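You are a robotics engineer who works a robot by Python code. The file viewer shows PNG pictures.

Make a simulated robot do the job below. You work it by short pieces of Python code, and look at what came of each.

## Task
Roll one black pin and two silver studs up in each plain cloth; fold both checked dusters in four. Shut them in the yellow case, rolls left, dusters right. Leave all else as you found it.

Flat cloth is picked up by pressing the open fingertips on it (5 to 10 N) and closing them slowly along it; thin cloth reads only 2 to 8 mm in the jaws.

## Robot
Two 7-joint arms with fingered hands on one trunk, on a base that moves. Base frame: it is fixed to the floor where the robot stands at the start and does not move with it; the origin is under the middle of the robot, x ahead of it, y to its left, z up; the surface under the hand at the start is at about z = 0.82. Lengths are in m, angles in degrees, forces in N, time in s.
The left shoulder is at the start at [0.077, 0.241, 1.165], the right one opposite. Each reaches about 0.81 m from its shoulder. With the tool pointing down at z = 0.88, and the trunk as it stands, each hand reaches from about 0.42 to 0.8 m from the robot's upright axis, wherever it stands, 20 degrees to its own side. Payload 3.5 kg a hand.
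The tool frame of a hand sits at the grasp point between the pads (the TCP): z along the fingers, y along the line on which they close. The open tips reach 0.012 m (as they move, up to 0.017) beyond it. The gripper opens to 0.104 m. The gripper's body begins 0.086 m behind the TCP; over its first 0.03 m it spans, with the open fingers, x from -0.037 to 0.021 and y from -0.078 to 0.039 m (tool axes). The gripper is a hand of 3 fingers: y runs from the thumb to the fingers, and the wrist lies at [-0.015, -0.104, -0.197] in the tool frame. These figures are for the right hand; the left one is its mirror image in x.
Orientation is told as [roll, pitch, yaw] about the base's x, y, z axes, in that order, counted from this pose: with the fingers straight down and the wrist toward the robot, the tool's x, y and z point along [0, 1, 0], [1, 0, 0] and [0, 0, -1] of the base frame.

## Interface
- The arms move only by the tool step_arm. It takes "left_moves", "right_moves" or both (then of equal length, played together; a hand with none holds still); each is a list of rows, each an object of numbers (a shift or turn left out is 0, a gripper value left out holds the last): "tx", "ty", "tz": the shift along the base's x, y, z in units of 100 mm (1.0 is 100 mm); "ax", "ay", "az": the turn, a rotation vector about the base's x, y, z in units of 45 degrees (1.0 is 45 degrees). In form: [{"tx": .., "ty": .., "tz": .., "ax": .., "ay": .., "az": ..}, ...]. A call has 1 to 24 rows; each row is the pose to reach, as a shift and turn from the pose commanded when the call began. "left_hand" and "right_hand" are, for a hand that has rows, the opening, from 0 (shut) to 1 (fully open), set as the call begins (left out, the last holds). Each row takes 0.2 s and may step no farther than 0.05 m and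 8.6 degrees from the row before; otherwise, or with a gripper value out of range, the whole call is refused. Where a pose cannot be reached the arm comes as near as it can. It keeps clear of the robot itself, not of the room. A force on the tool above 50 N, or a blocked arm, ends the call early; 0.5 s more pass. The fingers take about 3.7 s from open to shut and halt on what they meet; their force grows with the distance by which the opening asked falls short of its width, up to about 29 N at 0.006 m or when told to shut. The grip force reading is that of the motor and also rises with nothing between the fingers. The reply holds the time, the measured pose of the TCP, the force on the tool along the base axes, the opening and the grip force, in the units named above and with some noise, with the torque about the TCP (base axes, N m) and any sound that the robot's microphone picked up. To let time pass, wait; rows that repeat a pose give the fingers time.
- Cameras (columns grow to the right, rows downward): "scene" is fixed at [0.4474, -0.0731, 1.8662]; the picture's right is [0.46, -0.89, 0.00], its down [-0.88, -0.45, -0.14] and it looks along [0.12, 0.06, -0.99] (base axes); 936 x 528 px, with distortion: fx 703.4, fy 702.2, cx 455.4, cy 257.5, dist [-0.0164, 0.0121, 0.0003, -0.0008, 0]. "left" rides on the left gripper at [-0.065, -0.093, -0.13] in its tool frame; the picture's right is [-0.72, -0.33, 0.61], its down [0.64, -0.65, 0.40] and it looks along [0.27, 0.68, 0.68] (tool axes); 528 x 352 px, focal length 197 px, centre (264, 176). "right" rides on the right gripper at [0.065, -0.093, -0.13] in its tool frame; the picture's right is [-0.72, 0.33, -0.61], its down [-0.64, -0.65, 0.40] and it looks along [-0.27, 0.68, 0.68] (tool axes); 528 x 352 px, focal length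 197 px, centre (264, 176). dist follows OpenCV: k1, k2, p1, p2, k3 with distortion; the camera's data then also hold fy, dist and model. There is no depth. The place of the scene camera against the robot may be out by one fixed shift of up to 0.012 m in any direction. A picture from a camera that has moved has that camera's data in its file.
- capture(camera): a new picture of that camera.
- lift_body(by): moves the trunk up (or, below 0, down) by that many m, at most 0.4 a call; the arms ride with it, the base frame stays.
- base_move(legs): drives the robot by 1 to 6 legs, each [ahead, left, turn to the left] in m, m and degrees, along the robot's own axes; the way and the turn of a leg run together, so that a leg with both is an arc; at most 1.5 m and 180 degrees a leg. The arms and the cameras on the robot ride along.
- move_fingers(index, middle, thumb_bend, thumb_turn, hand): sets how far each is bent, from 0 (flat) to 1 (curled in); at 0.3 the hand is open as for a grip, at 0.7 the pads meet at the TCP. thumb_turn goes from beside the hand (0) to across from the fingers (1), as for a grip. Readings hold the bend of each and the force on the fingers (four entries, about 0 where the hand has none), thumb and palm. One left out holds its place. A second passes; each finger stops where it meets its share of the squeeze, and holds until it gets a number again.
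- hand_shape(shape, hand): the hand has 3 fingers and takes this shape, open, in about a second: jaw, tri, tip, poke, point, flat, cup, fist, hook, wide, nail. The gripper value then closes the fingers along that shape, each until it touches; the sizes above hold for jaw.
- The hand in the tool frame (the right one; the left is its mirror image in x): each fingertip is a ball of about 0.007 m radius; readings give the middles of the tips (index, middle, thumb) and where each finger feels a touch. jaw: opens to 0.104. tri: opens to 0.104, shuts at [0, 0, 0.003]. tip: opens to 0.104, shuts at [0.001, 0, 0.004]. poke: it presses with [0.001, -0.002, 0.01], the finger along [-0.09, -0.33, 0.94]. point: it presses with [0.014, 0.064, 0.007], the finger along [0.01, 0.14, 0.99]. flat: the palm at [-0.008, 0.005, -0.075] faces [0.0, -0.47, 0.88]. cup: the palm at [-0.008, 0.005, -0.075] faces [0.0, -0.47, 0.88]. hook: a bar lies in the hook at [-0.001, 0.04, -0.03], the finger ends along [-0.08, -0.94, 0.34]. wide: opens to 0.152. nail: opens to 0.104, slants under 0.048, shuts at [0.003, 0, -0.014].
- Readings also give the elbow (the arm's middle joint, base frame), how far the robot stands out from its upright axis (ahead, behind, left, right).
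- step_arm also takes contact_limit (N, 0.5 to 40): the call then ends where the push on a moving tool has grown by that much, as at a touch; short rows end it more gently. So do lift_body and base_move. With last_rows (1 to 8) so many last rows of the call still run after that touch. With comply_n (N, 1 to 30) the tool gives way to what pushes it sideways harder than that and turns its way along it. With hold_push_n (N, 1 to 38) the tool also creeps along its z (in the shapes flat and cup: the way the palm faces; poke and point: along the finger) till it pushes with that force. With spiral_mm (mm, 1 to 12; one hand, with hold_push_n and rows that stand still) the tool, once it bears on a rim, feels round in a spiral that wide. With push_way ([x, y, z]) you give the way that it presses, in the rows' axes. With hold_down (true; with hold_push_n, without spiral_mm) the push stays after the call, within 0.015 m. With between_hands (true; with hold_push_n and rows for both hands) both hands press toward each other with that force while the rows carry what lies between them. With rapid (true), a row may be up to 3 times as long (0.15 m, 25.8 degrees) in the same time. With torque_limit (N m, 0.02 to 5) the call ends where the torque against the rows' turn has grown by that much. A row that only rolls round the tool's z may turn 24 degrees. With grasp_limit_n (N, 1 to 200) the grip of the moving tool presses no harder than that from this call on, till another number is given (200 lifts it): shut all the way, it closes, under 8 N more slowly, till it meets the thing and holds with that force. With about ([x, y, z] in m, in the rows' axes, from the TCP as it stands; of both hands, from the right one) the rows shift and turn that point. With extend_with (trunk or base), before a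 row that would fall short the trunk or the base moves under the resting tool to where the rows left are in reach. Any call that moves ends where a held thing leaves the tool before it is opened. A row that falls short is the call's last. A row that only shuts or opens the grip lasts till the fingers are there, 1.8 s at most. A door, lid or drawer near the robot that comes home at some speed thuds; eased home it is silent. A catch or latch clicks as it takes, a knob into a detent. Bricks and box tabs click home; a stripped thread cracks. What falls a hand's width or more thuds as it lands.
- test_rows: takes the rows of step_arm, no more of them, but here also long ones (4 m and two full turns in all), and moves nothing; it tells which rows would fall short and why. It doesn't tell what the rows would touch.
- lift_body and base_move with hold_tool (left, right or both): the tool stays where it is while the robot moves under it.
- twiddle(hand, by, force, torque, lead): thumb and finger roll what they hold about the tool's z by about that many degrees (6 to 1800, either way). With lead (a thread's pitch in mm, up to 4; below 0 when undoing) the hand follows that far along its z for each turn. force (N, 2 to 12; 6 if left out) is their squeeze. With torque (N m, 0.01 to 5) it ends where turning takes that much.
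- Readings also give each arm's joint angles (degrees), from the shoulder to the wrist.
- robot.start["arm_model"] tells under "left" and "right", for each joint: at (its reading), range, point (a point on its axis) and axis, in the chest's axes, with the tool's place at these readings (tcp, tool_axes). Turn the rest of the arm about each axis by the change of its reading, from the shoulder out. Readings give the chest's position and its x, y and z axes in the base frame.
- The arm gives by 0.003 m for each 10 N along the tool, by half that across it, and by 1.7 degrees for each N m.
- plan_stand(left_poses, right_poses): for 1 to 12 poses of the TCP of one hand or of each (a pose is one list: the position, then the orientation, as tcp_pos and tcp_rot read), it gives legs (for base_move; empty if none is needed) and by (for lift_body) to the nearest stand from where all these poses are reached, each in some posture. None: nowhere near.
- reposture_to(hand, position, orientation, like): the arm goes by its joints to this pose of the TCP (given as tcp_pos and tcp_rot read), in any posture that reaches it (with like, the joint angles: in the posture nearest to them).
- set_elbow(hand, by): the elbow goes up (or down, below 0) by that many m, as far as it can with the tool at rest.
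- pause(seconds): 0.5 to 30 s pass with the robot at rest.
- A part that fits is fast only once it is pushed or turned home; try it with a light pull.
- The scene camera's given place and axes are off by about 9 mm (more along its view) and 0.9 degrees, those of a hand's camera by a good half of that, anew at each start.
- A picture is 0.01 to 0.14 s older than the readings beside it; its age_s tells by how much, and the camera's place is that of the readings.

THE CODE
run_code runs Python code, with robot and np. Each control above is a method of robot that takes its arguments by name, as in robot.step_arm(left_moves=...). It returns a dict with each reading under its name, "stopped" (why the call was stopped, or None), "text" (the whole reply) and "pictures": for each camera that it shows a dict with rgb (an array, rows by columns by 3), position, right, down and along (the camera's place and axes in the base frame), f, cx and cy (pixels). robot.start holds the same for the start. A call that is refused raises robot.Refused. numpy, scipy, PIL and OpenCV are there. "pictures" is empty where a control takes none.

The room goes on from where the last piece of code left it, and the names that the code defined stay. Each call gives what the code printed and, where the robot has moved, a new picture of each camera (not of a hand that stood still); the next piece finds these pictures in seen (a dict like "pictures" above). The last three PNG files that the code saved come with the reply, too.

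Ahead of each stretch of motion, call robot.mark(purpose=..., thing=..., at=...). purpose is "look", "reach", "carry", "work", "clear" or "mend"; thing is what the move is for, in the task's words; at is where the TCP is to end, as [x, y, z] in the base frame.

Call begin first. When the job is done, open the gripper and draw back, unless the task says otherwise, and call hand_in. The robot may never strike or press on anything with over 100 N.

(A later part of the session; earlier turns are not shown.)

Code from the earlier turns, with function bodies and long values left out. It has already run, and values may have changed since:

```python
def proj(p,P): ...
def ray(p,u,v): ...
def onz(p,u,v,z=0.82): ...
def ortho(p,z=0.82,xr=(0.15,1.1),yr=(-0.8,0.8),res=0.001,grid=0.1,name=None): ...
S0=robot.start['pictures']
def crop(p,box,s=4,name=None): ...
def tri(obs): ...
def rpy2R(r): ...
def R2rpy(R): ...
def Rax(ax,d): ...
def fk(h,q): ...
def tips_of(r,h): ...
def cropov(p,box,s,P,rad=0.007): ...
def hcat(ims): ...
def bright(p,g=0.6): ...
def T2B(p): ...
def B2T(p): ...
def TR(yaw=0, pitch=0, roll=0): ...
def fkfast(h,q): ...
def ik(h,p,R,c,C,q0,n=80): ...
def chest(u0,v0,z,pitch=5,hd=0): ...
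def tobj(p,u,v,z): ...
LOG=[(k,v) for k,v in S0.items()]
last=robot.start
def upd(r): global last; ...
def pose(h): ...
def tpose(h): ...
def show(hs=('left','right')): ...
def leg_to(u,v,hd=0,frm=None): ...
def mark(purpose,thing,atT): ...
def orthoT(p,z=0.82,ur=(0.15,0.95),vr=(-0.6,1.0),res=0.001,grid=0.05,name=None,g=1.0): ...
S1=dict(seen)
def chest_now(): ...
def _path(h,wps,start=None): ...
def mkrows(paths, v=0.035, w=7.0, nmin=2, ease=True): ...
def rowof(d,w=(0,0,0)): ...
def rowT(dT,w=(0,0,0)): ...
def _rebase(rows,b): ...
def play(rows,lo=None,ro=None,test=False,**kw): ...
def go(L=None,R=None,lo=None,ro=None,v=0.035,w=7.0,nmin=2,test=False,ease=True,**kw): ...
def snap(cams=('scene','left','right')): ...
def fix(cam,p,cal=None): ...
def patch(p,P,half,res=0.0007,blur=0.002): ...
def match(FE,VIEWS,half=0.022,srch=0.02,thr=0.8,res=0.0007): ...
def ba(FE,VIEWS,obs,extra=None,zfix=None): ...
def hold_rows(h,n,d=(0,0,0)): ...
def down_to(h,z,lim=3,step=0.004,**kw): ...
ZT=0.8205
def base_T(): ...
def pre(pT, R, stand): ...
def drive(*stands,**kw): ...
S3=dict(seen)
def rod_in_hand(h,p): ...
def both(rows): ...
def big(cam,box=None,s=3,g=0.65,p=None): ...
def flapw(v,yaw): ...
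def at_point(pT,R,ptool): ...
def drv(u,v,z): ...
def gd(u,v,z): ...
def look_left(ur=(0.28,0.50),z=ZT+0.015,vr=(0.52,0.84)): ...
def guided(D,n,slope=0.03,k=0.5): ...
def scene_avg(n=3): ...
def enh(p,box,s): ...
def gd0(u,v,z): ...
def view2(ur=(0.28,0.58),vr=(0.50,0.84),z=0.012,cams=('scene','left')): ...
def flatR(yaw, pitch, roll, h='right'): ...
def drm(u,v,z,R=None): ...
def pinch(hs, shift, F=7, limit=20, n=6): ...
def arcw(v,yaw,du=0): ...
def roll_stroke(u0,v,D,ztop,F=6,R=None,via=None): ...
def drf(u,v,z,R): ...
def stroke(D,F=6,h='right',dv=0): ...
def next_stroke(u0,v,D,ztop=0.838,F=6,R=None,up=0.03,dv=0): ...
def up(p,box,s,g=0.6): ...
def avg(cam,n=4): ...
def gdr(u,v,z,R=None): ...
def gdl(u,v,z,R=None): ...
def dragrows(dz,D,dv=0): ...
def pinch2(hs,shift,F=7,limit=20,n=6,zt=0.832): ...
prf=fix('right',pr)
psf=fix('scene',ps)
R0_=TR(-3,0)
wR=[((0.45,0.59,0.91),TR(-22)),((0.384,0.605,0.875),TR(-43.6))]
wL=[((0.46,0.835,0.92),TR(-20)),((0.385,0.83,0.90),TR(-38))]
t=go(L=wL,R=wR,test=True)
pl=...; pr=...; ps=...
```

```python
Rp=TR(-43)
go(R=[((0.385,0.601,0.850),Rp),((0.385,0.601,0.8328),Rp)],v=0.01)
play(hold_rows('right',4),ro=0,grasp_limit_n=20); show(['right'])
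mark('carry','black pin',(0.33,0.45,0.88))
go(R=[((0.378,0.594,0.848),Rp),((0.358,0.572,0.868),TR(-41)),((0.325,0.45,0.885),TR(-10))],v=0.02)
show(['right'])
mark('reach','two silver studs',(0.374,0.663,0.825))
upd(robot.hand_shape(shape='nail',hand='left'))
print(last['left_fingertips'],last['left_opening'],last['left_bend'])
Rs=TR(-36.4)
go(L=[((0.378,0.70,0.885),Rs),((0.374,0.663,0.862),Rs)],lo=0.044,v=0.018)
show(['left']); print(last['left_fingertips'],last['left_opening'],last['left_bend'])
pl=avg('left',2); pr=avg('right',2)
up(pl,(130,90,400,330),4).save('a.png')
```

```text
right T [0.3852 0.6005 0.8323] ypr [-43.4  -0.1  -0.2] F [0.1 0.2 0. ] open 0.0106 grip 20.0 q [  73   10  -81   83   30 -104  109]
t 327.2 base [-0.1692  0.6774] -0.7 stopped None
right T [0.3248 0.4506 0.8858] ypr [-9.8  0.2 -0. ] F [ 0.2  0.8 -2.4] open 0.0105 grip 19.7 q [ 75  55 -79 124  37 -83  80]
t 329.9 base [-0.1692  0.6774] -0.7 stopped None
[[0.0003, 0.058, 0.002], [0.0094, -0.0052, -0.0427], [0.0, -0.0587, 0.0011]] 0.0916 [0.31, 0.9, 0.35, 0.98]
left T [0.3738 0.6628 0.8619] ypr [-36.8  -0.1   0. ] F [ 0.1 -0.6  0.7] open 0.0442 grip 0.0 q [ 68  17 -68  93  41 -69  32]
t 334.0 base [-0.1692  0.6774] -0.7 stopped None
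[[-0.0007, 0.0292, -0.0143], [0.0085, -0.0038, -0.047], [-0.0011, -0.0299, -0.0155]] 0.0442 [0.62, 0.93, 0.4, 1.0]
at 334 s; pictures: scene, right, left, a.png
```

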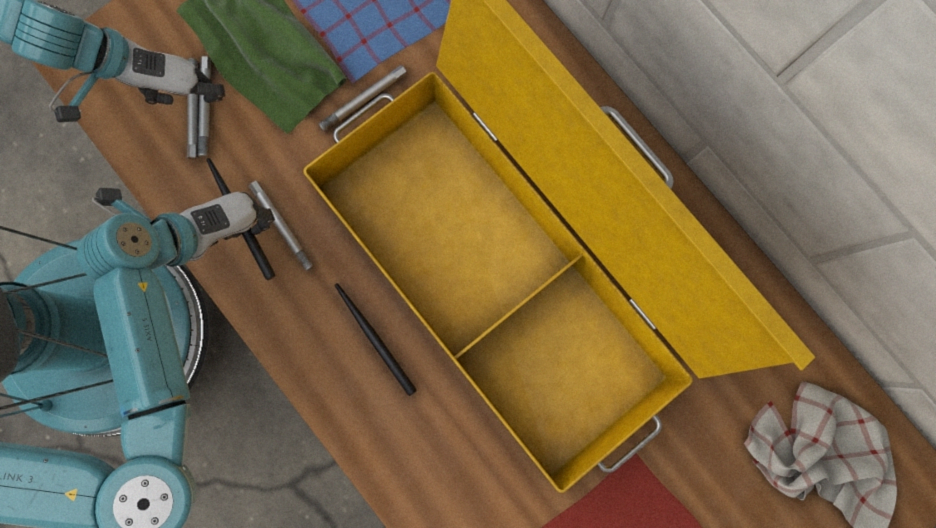

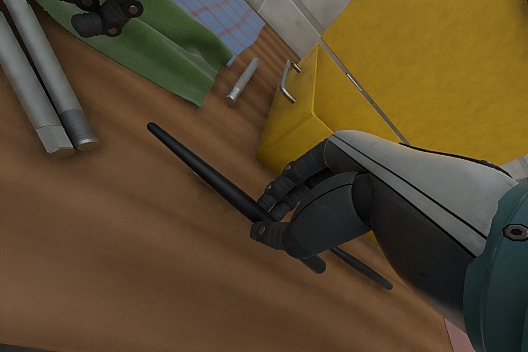

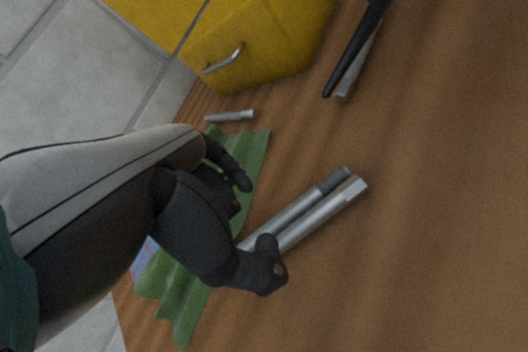

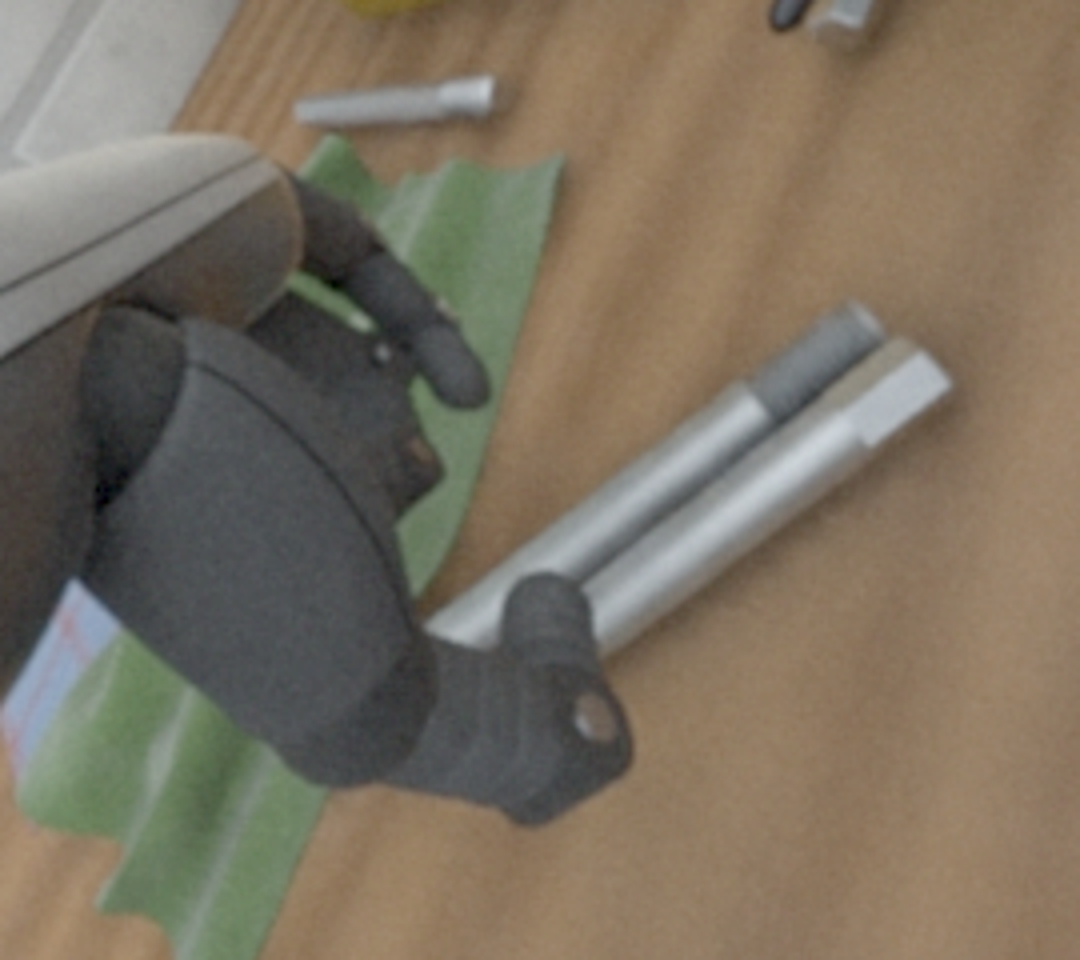

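```python
go(L=[((0.374,0.663,0.822),Rs)],v=0.01)
play({'left':[rowT((0,0,-d)) for d in (0.002,0.004,0.006,0.007,0.007,0.007)]},hold_push_n=4); show(['left']); print(B2T(tips_of(last,'left')))
play(hold_rows('left',5),lo=0,hold_push_n=4,grasp_limit_n=12); show(['left']); print(B2T(tips_of(last,'left')),last['left_finger forces'])
pl=avg('left',2); pr=avg('right',2)
up(pl,(130,90,400,330),4).save('a.png')
```

```text
left T [0.3743 0.663  0.8136] ypr [-36.3  -0.1  -0.1] F [ 0.2 -0.2  2.3] open 0.0444 grip 0.0 q [ 64  17 -71  88  38 -62  32]
t 337.1 base [-0.1692  0.6774] -0.7 stopped None
[[0.3974 0.6451 0.828 ]
 [0.3762 0.6722 0.8606]
 [0.3495 0.6798 0.829 ]]
STOPPED: stopped in row 1 (left hand): the held thing left the tool; the commanded pose is now the measured one
left T [0.3733 0.6635 0.8128] ypr [-36.3  -0.1  -0.1] F [-1.   0.2  4.3] open 0.026 grip 11.6 q [ 64  17 -71  88  38 -62  32]
t 339.0 base [-0.1692  0.6774] -0.7 stopped stopped in row 1 (left hand): the held thing left the tool; the commanded pose is now the measured one
[[0.387  0.6509 0.8264]
 [0.3757 0.6735 0.8682]
 [0.3544 0.6744 0.8274]] [12.8, 0.0, 0.1, 0.1, 14.8, 0.0]
at 339 s; pictures: scene, left, a.png
```

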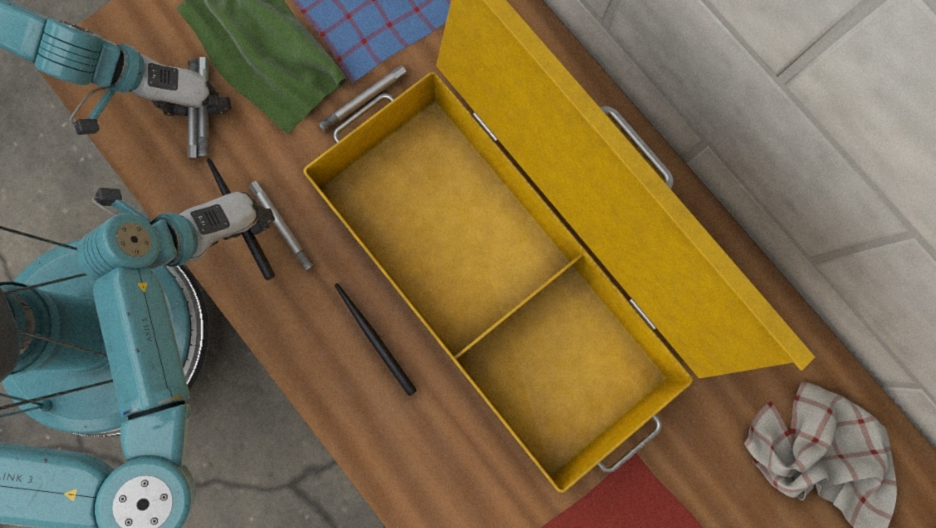

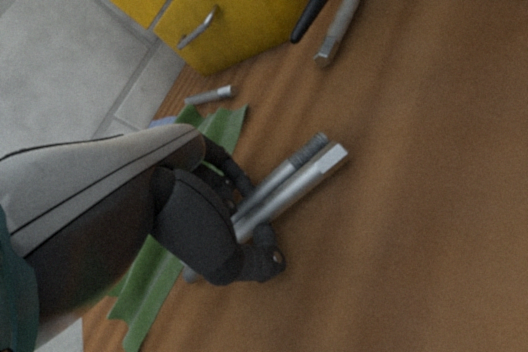

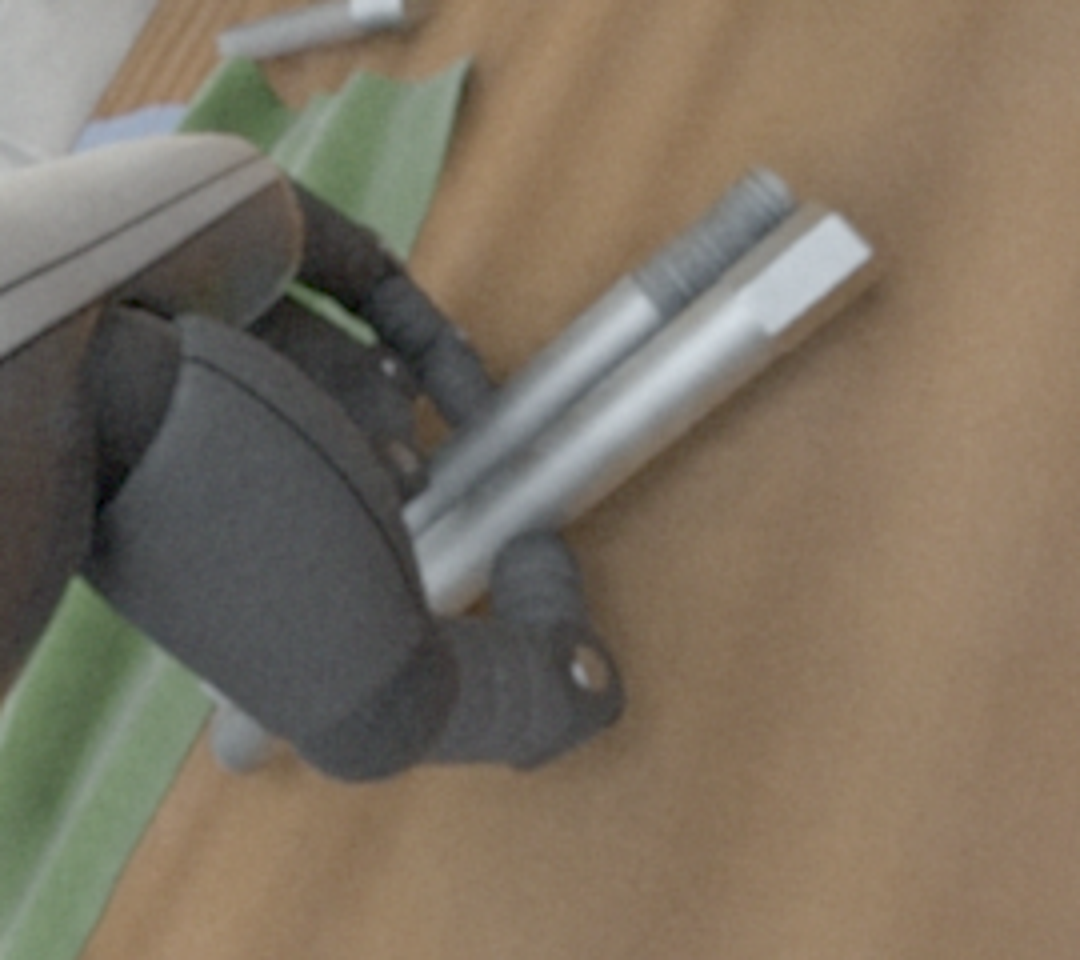

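```python
play(hold_rows('left',3),lo=0,hold_push_n=4,grasp_limit_n=22); show(['left']); print(B2T(tips_of(last,'left')),last['left_finger forces'])
mark('carry','two silver studs',(0.374,0.663,0.84))
play({'left':[rowT((0,0,d)) for d in (0.002,0.005,0.009,0.014,0.019,0.022,0.022,0.022)]}); show(['left']); print(B2T(tips_of(last,'left')),last['left_finger forces'])
pl=avg('left',2); pr=avg('right',2)
hcat([up(pl,(130,90,400,330),3),up(pr,(0,0,240,240),3)]).save('a.png')
```

```text
STOPPED: stopped in row 3 (left hand): the held thing left the tool; the commanded pose is now the measured one
left T [0.3731 0.6637 0.8129] ypr [-36.3  -0.1  -0.1] F [-0.7 -0.1  2.1] open 0.0247 grip 21.9 q [ 64  17 -71  89  37 -62  32]
t 340.0 base [-0.1692  0.6774] -0.7 stopped stopped in row 3 (left hand): the held thing left the tool; the commanded pose is now the measured one
[[0.3867 0.6511 0.8265]
 [0.3761 0.6732 0.871 ]
 [0.3542 0.6747 0.8275]] [22.4, 0.0, 0.0, 0.1, 23.7, 0.1]
STOPPED: stopped in row 3 (left hand): the held thing left the tool; the commanded pose is now the measured one
left T [0.3738 0.6637 0.8161] ypr [-36.2   0.   -0.1] F [-0.1  0.1 -3.8] open 0.0238 grip 21.9 q [ 64  17 -71  89  38 -63  32]
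t 341.3 base [-0.1692  0.6774] -0.7 stopped stopped in row 3 (left hand): the held thing left the tool; the commanded pose is now the measured one
[[0.3877 0.6507 0.8288]
 [0.3769 0.6732 0.8742]
 [0.3554 0.676  0.8313]] [21.8, 0.0, 0.1, 0.1, 21.7, 0.1]
at 344 s; pictures: scene, left, a.png
```

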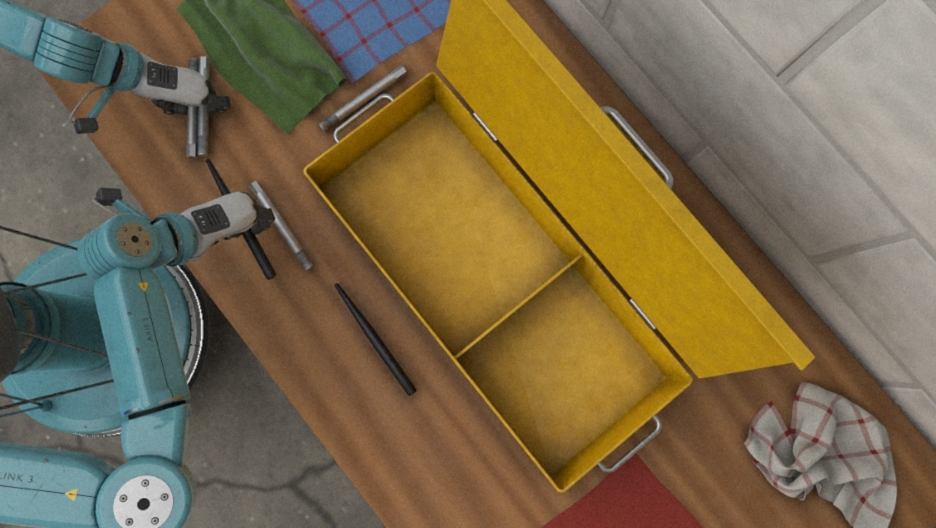

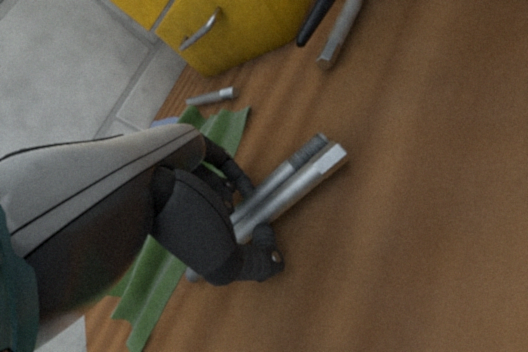

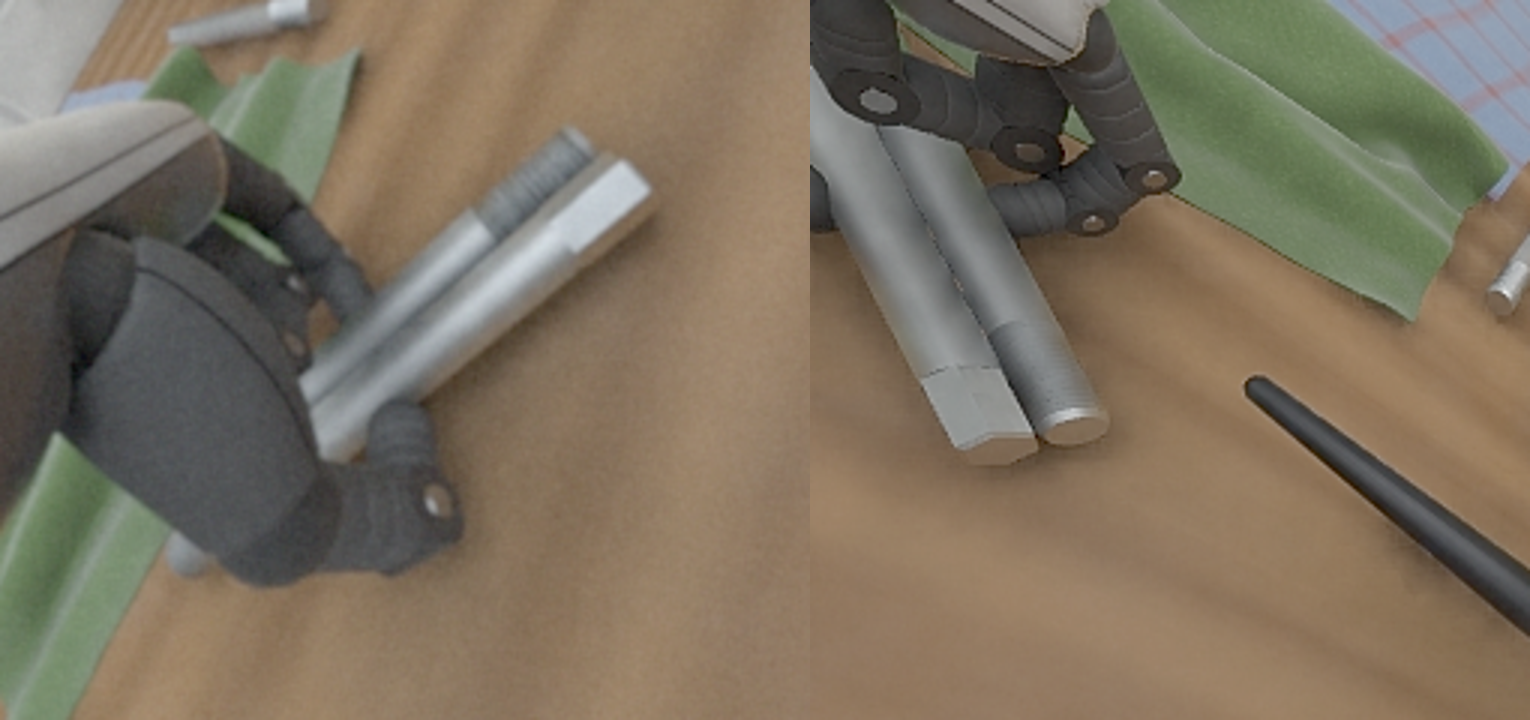

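```python
play({'left':[rowT((0,0,d)) for d in (0.002,0.005,0.009,0.013,0.016,0.016)]}); show(['left']); print(B2T(tips_of(last,'left')),last['left_finger forces'],B2T(last['left_wrist_torque']))
pl=avg('left',2); pr=avg('right',2)
hcat([up(pl,(130,90,400,330),3),up(pr,(0,0,240,240),3)]).save('a.png')
```

```text
left T [0.374  0.6635 0.8327] ypr [-36.3   0.   -0.1] F [-0.5 -0.4 -3.8] open 0.0237 grip 21.8 q [ 65  17 -70  90  39 -65  32]
t 346.8 base [-0.1692  0.6774] -0.7 stopped None
[[0.3878 0.6504 0.8454]
 [0.377  0.6729 0.8908]
 [0.3568 0.6765 0.8464]] [21.7, 0.0, 0.0, 0.0, 21.7, 0.0] [ 0.0882 -0.0268  0.    ]
at 349 s; pictures: scene, left, a.png
```

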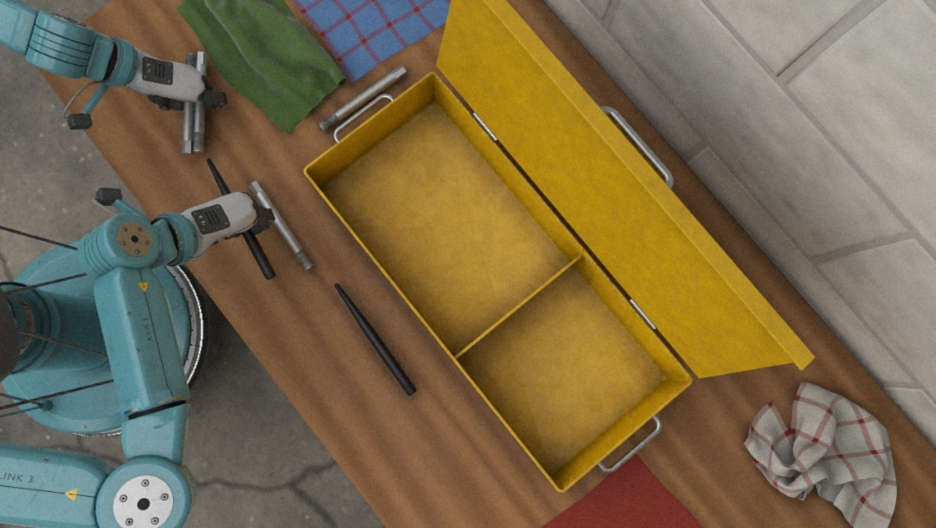

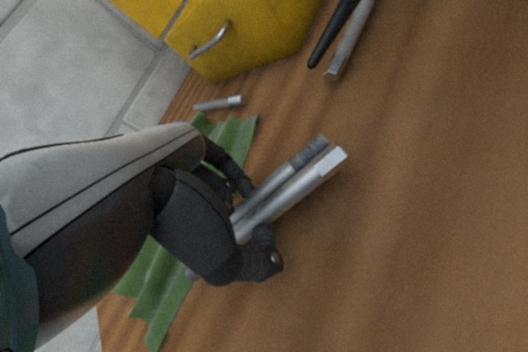

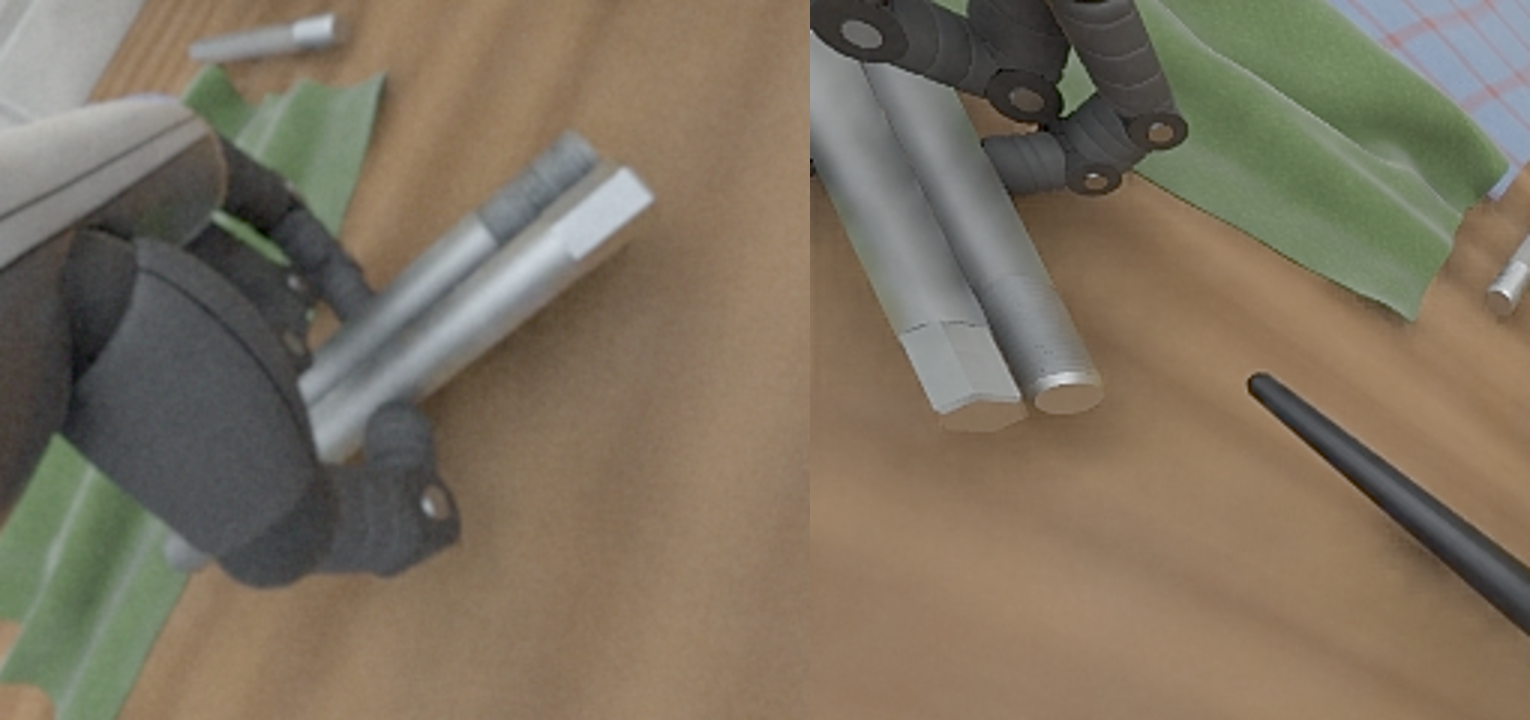

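```python
print(type(S0), list(S0.keys()) if isinstance(S0,dict) else None, len(LOG))
hcat([up(S0['left'],(0,0,528,352),1.5,0.7),up(S0['right'],(0,0,528,352),1.5,0.7)]).save('a.png')
hcat([orthoT(fix(c,S0[c]),z=ZT,ur=(0.15,0.95),vr=(-0.6,0.1),res=0.001,grid=0.05,g=0.7) for c in ('left','right')]).save('b.png')
```

```text
<class 'dict'> ['scene', 'right', 'left'] 158
at 349 s; pictures: a.png, b.png
```

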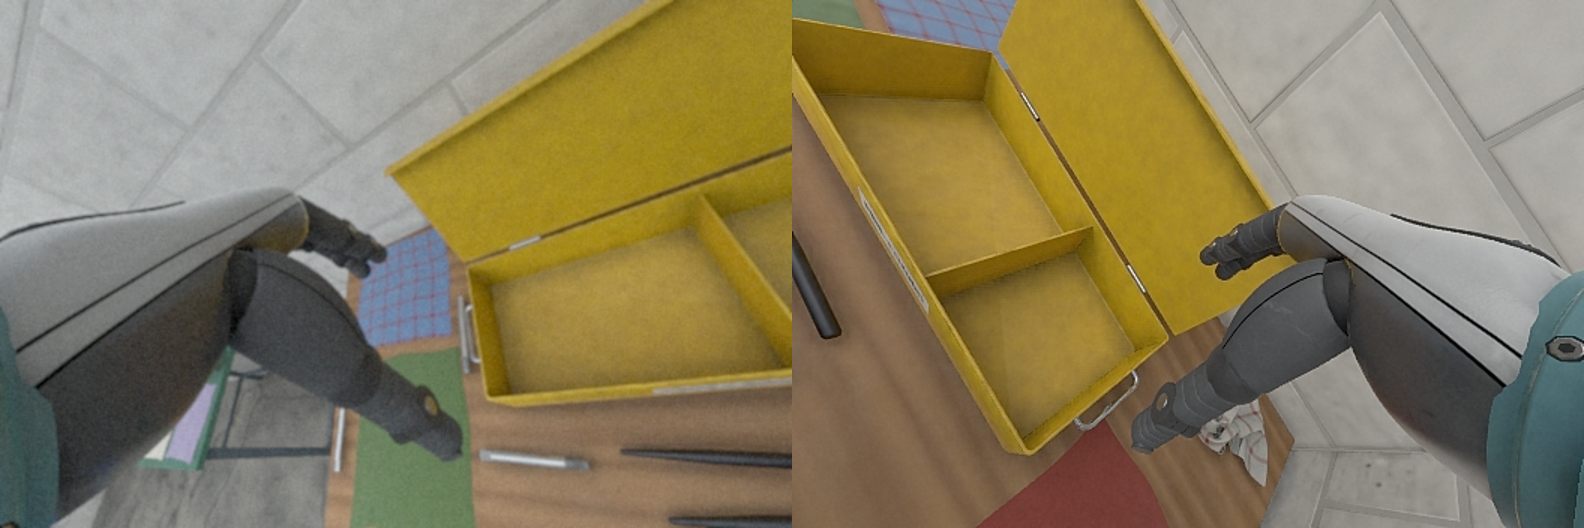

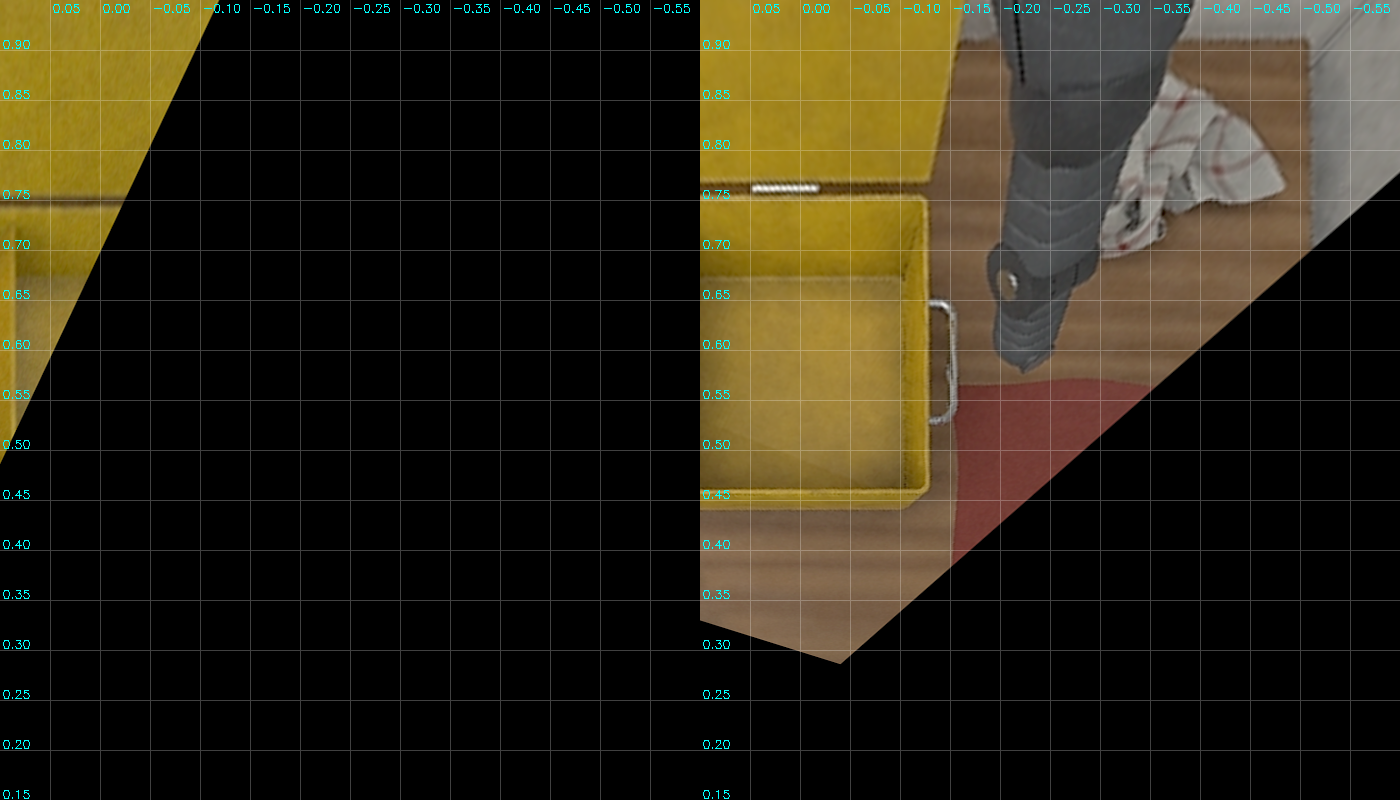

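```python
hcat([orthoT(fix(c,p),z=0.0,ur=(-0.6,1.4),vr=(-2.0,0.6),res=0.004,grid=0.2,g=0.7) for c,p in (('right',S0['right']),('right',pr))]).save('a.png')
hcat([up(pr,(300,150,528,352),3.5,0.7),up(S0['right'],(250,230,420,352),4.5,0.7)]).save('b.png')
print(last['stands out'])
```

```text
[0.6, 0.24, 0.37, 0.54]
at 349 s; pictures: a.png, b.png
```

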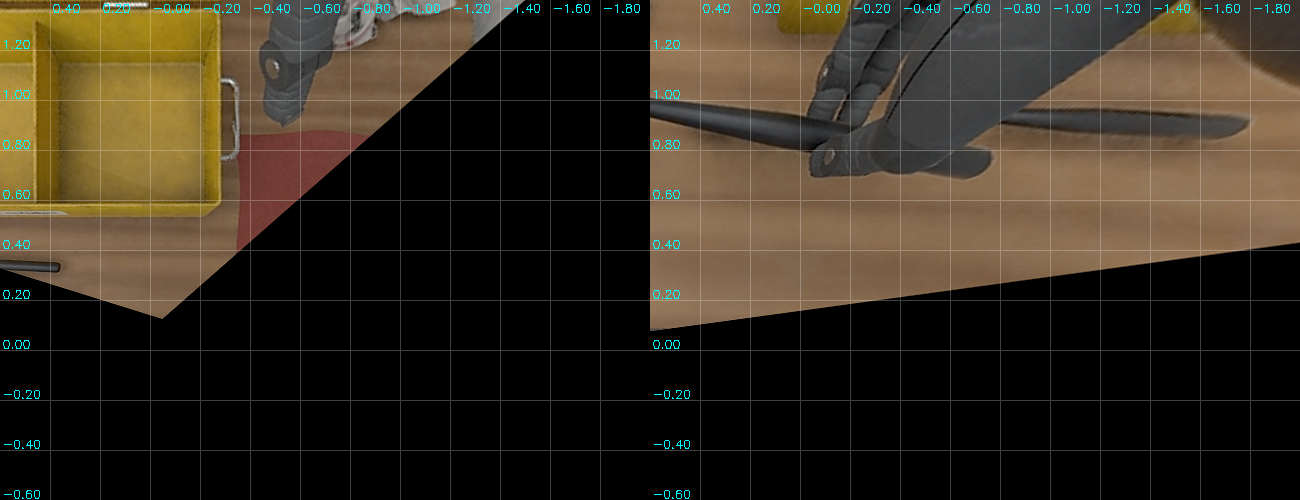

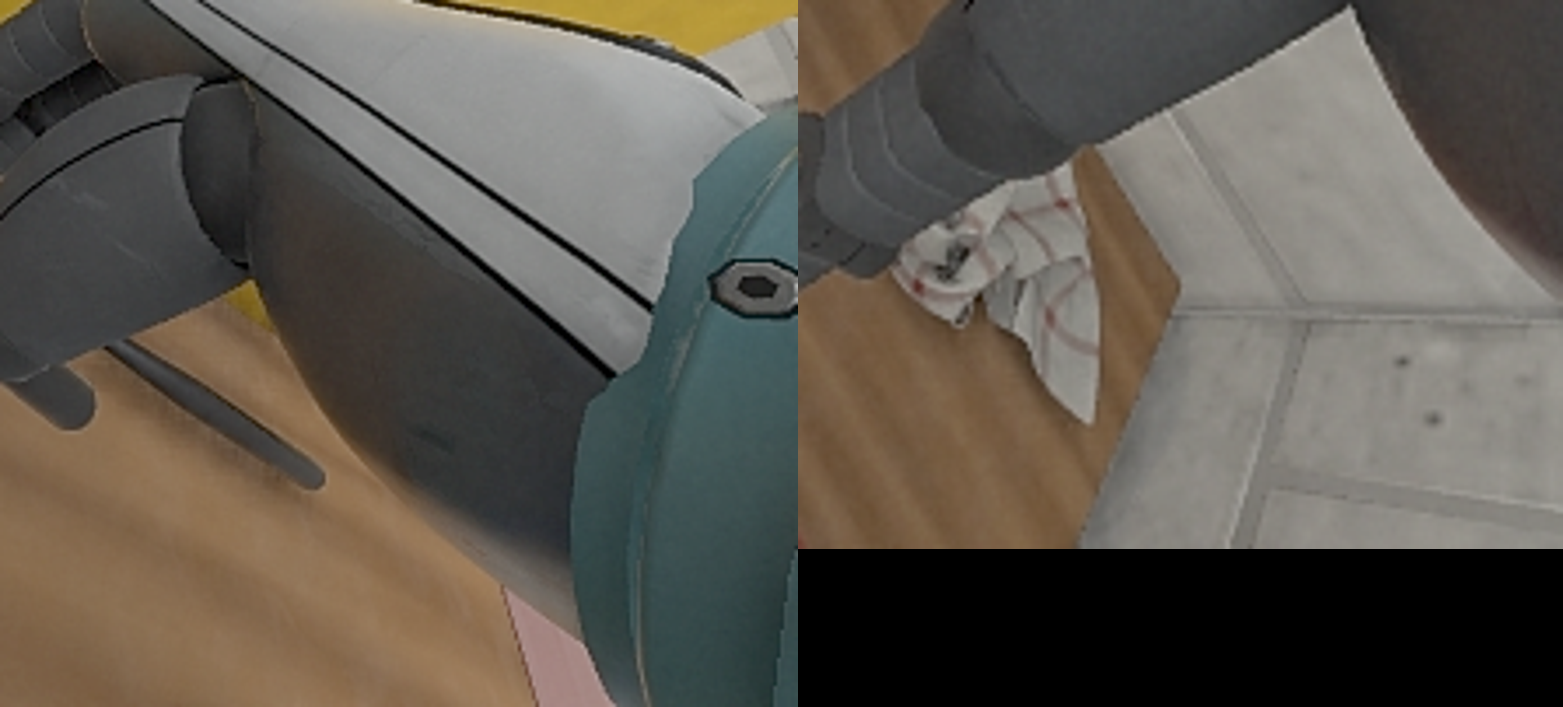

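```python
p0=fix('right',S0['right'])
for px in [(333.8,299.8),(363,300.5),(419.3,301.6)]:
    o,d=ray(p0,*px); o=B2T(o); d=B2T(d)
    print(o.round(3),[ (o+d*(U-o[0])/d[0]).round(3) for U in (0.92,0.95,1.0)])
print('table corner',B2T(onz(p0,250+(1180-798)/4.5,230+292/4.5,ZT)))
# mortar joint on the side wall (horizontal line) and on the back wall
for px in [(250+(1305-798)/4.5,230+325/4.5),(250+(1245-798)/4.5,230+540/4.5),(250+(1175-798)/4.5,230+112/4.5),(250+(1298-798)/4.5,230+302/4.5)]:
    o,d=ray(p0,*px); print(B2T(d).round(3))
# all logged pictures that look to the right
print([(i,c,B2T(p['position']).round(2).tolist()) for i,(c,p) in enumerate(LOG) if c!='scene' and B2T(p['position'])[1]<0.4][:40])
for nm,S in (('S1',S1),('S3',S3)):
    print(nm,{c:B2T(S[c]['position']).round(2).tolist() for c in S})
hcat([up(S1[c],(0,0,528,352),1.5,0.7) for c in ('left','right') if c in S1]).save('a.png')
hcat([up(S3[c],(0,0,528,352),1.5,0.7) for c in ('left','right') if c in S3]).save('b.png')
```

```text
[ 0.384 -0.035  1.32 ] [array([ 0.92 , -0.546,  0.789]), array([ 0.95 , -0.575,  0.759]), array([ 1.   , -0.622,  0.71 ])]
[ 0.384 -0.035  1.32 ] [array([ 0.92 , -0.546,  0.904]), array([ 0.95 , -0.574,  0.881]), array([ 1.   , -0.622,  0.842])]
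[ 0.384 -0.035  1.32 ] [array([ 0.92 , -0.544,  1.069]), array([ 0.95 , -0.573,  1.055]), array([ 1.   , -0.62 ,  1.032])]
table corner [ 0.9062 -0.512   0.8205]
[ 0.627 -0.604 -0.492]
[ 0.488 -0.676 -0.551]
[ 0.708 -0.439 -0.553]
[ 0.638 -0.591 -0.494]
[(1, 'right', [0.39, -0.04, 1.32]), (2, 'left', [0.38, 0.26, 1.4])]
S1 {'scene': [0.44, 0.11, 1.87], 'right': [0.18, 0.48, 1.32], 'left': [0.29, 0.75, 1.4]}
S3 {'scene': [0.44, 0.11, 1.87], 'right': [0.19, 0.36, 1.32], 'left': [0.57, 0.97, 1.03]}
at 349 s; pictures: a.png, b.png
```

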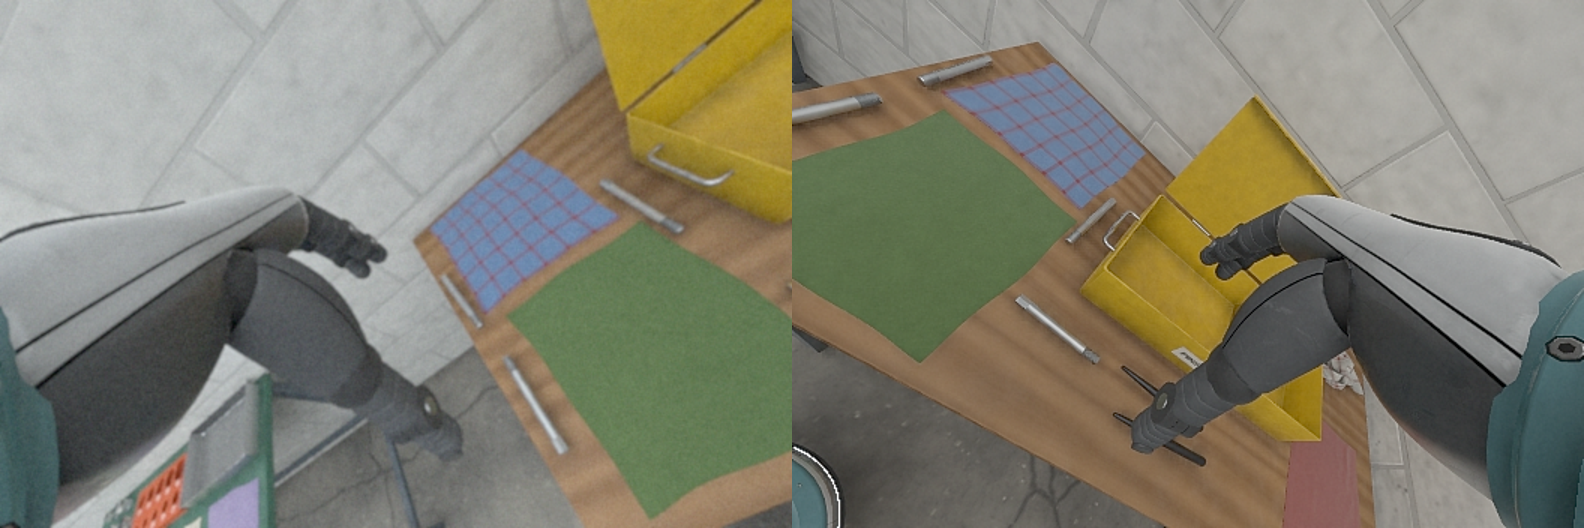

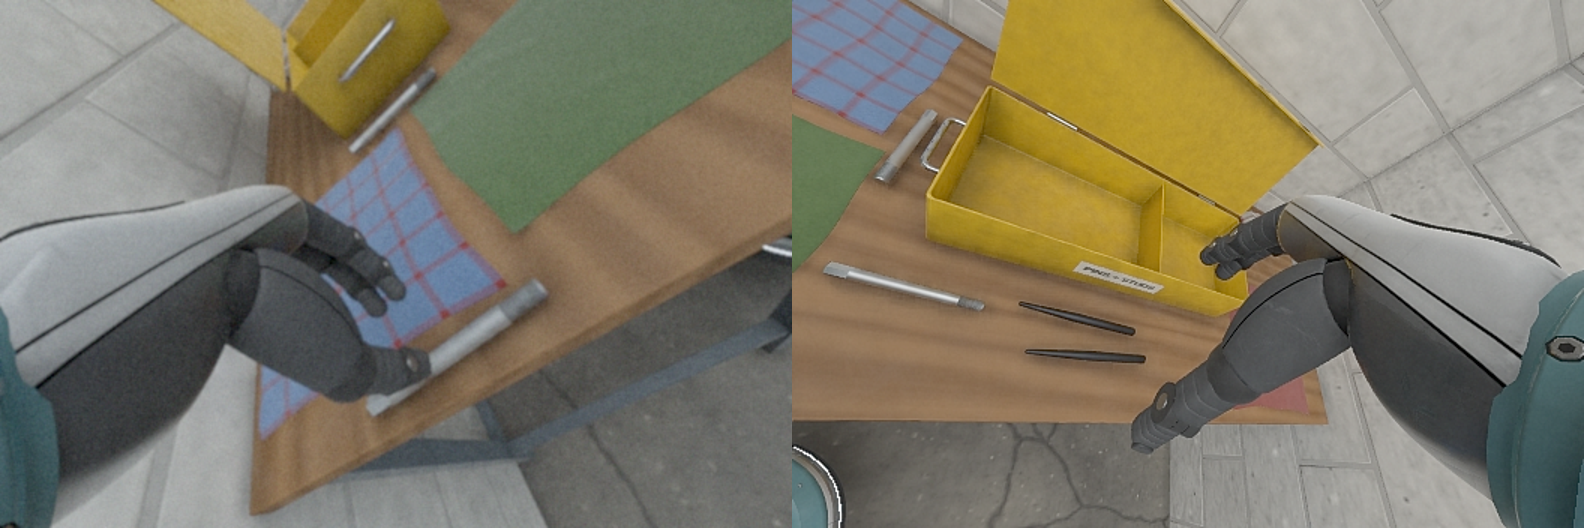

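```python
p3=fix('right',S3['right'])
for px in [(252,286),(252,320),(252.5,350)]: print(B2T(onz(p3,*px,0.0)).round(3))
up(S3['right'],(200,230,420,352),6,0.7).save('a.png')
orthoT(p3,z=ZT,ur=(0.15,0.65),vr=(-0.6,0.0),res=0.001,grid=0.05,g=0.7).save('b.png')
print(B2T(last['right_elbow']),B2T(last['left_elbow']),base_T())
```

```text
[ 0.222 -0.541  0.   ]
[ 0.026 -0.545  0.   ]
[-0.126 -0.552  0.   ]
[0.0896 0.2064 1.091 ] [0.1606 0.9802 1.009 ] (np.float64(-0.1691618662142329), np.float64(0.6774392319750296), -0.6999999999999993)
at 349 s; pictures: a.png, b.png
```

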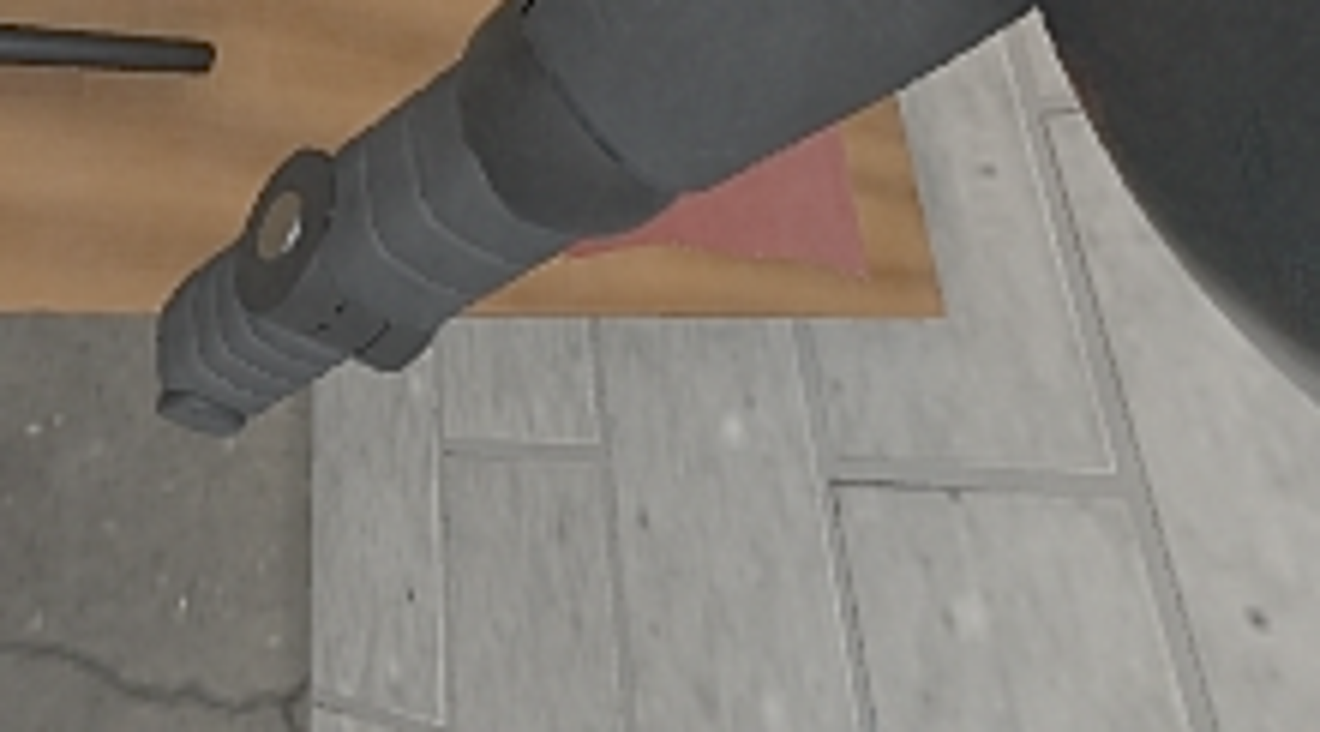

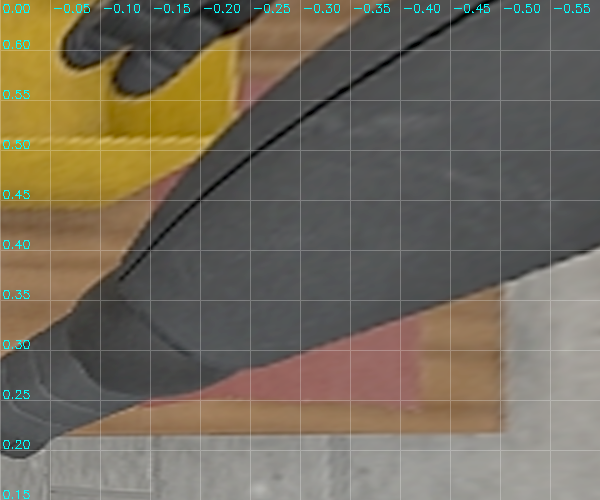

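```python
mark('mend','pin and two studs',(0.298,0.445,0.814))
Rs2=TR(-10); Rp2=TR(-6)
wL=[((0.345,0.60,0.85),TR(-28)),((0.300,0.46,0.848),Rs2),((0.298,0.445,0.822),Rs2)]
wR=[((0.31,0.33,0.882),TR(-8)),((0.298,0.21,0.868),Rp2),((0.297,0.20,0.841),Rp2)]
t=go(L=wL,R=wR,test=True)
if 'every row is in reach' in t:
    go(L=wL,R=wR,v=0.02); show()
    play({h:[rowT((0,0,-d)) for d in (0.003,0.0055,0.0075,0.0082,0.0082)] for h in ('left','right')}); show()
```

```text
11 rows: left hand would fall short: row 10, 11 (row 10: joint 2 at its end (1 is at the shoulder); short by 0.017 m and 0.0 degrees; no clear posture reaches the last pose from here; it does with the base 0.0 m ahead and -0.1 to the left; it does with the tool turned by [-15.0, -3.0, 0.0] degrees about the base axes; with extend_with the robot looks for a place from which the rows are in reach)
left fingertips at the last pose, as now bent (base frame): [[0.466, 0.276, 0.836], [0.454, 0.297, 0.881], [0.432, 0.299, 0.837]]
right fingertips at the last pose, as now bent (base frame): [[0.364, 0.063, 0.8
at 350 s; pictures: scene
```

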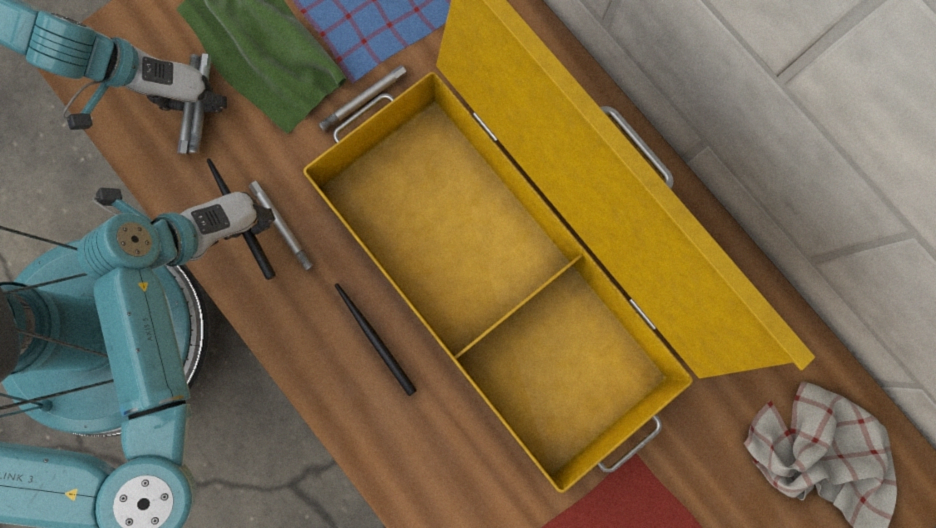

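```python
pl=avg('left',2); pr=avg('right',2)
hcat([up(pl,(130,90,400,330),3),up(pr,(0,0,240,240),3)]).save('a.png')
for yw,vv in ((-28,0.455),(-24,0.46),(-20,0.465)):
    Rs2=TR(yw)
    go(L=[((0.345,0.60,0.85),TR(-32)),((0.300,vv+0.015,0.848),Rs2),((0.295,vv,0.812),Rs2)],test=True)
```

```text
9 rows: left hand would fall short: row 5, 6, 7, 8, 9 (row 5: the arm would meet the other arm; short by 0.008 m and 0.0 degrees; the last pose is in reach with the trunk moved by 0.05 m; with extend_with the robot looks for a place from which the rows are in reach)
left fingertips at the last pose, as now bent (base frame): [[0.461, 0.282, 0.826], [0.458, 0.306, 0.871], [0.437, 0.314, 0.827]]
9 rows: left hand would fall short: row 5, 6, 7, 8, 9 (row 5: the arm would meet the other arm; short by 0.008 m and 1.0 degrees; the last pose is in reach with the trunk moved by 0.05 m; with extend_with the robot looks for a place from which the rows are in reach)
left fingertips at the last pose, as now bent (base frame): [[0.464, 0.288, 0.826], [0.459, 0.311, 0.871], [0.438, 0.318, 0.827]]
9 rows: left hand would fall short: row 5, 6, 7, 8, 9 (row 5: the arm would meet the other arm; short by 0.007 m and 1.0 degrees; the last pose is in reach with the trunk moved by 0.05 m; with extend_with the robot looks for a place from which the rows are in reach)
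left fingertips at the last pose, as now bent (base frame): [[0.467, 0.293, 0.826], [0.46, 0.316, 0.871], [0.439, 0.321, 0.827]]
at 356 s; pictures: scene, a.png
```

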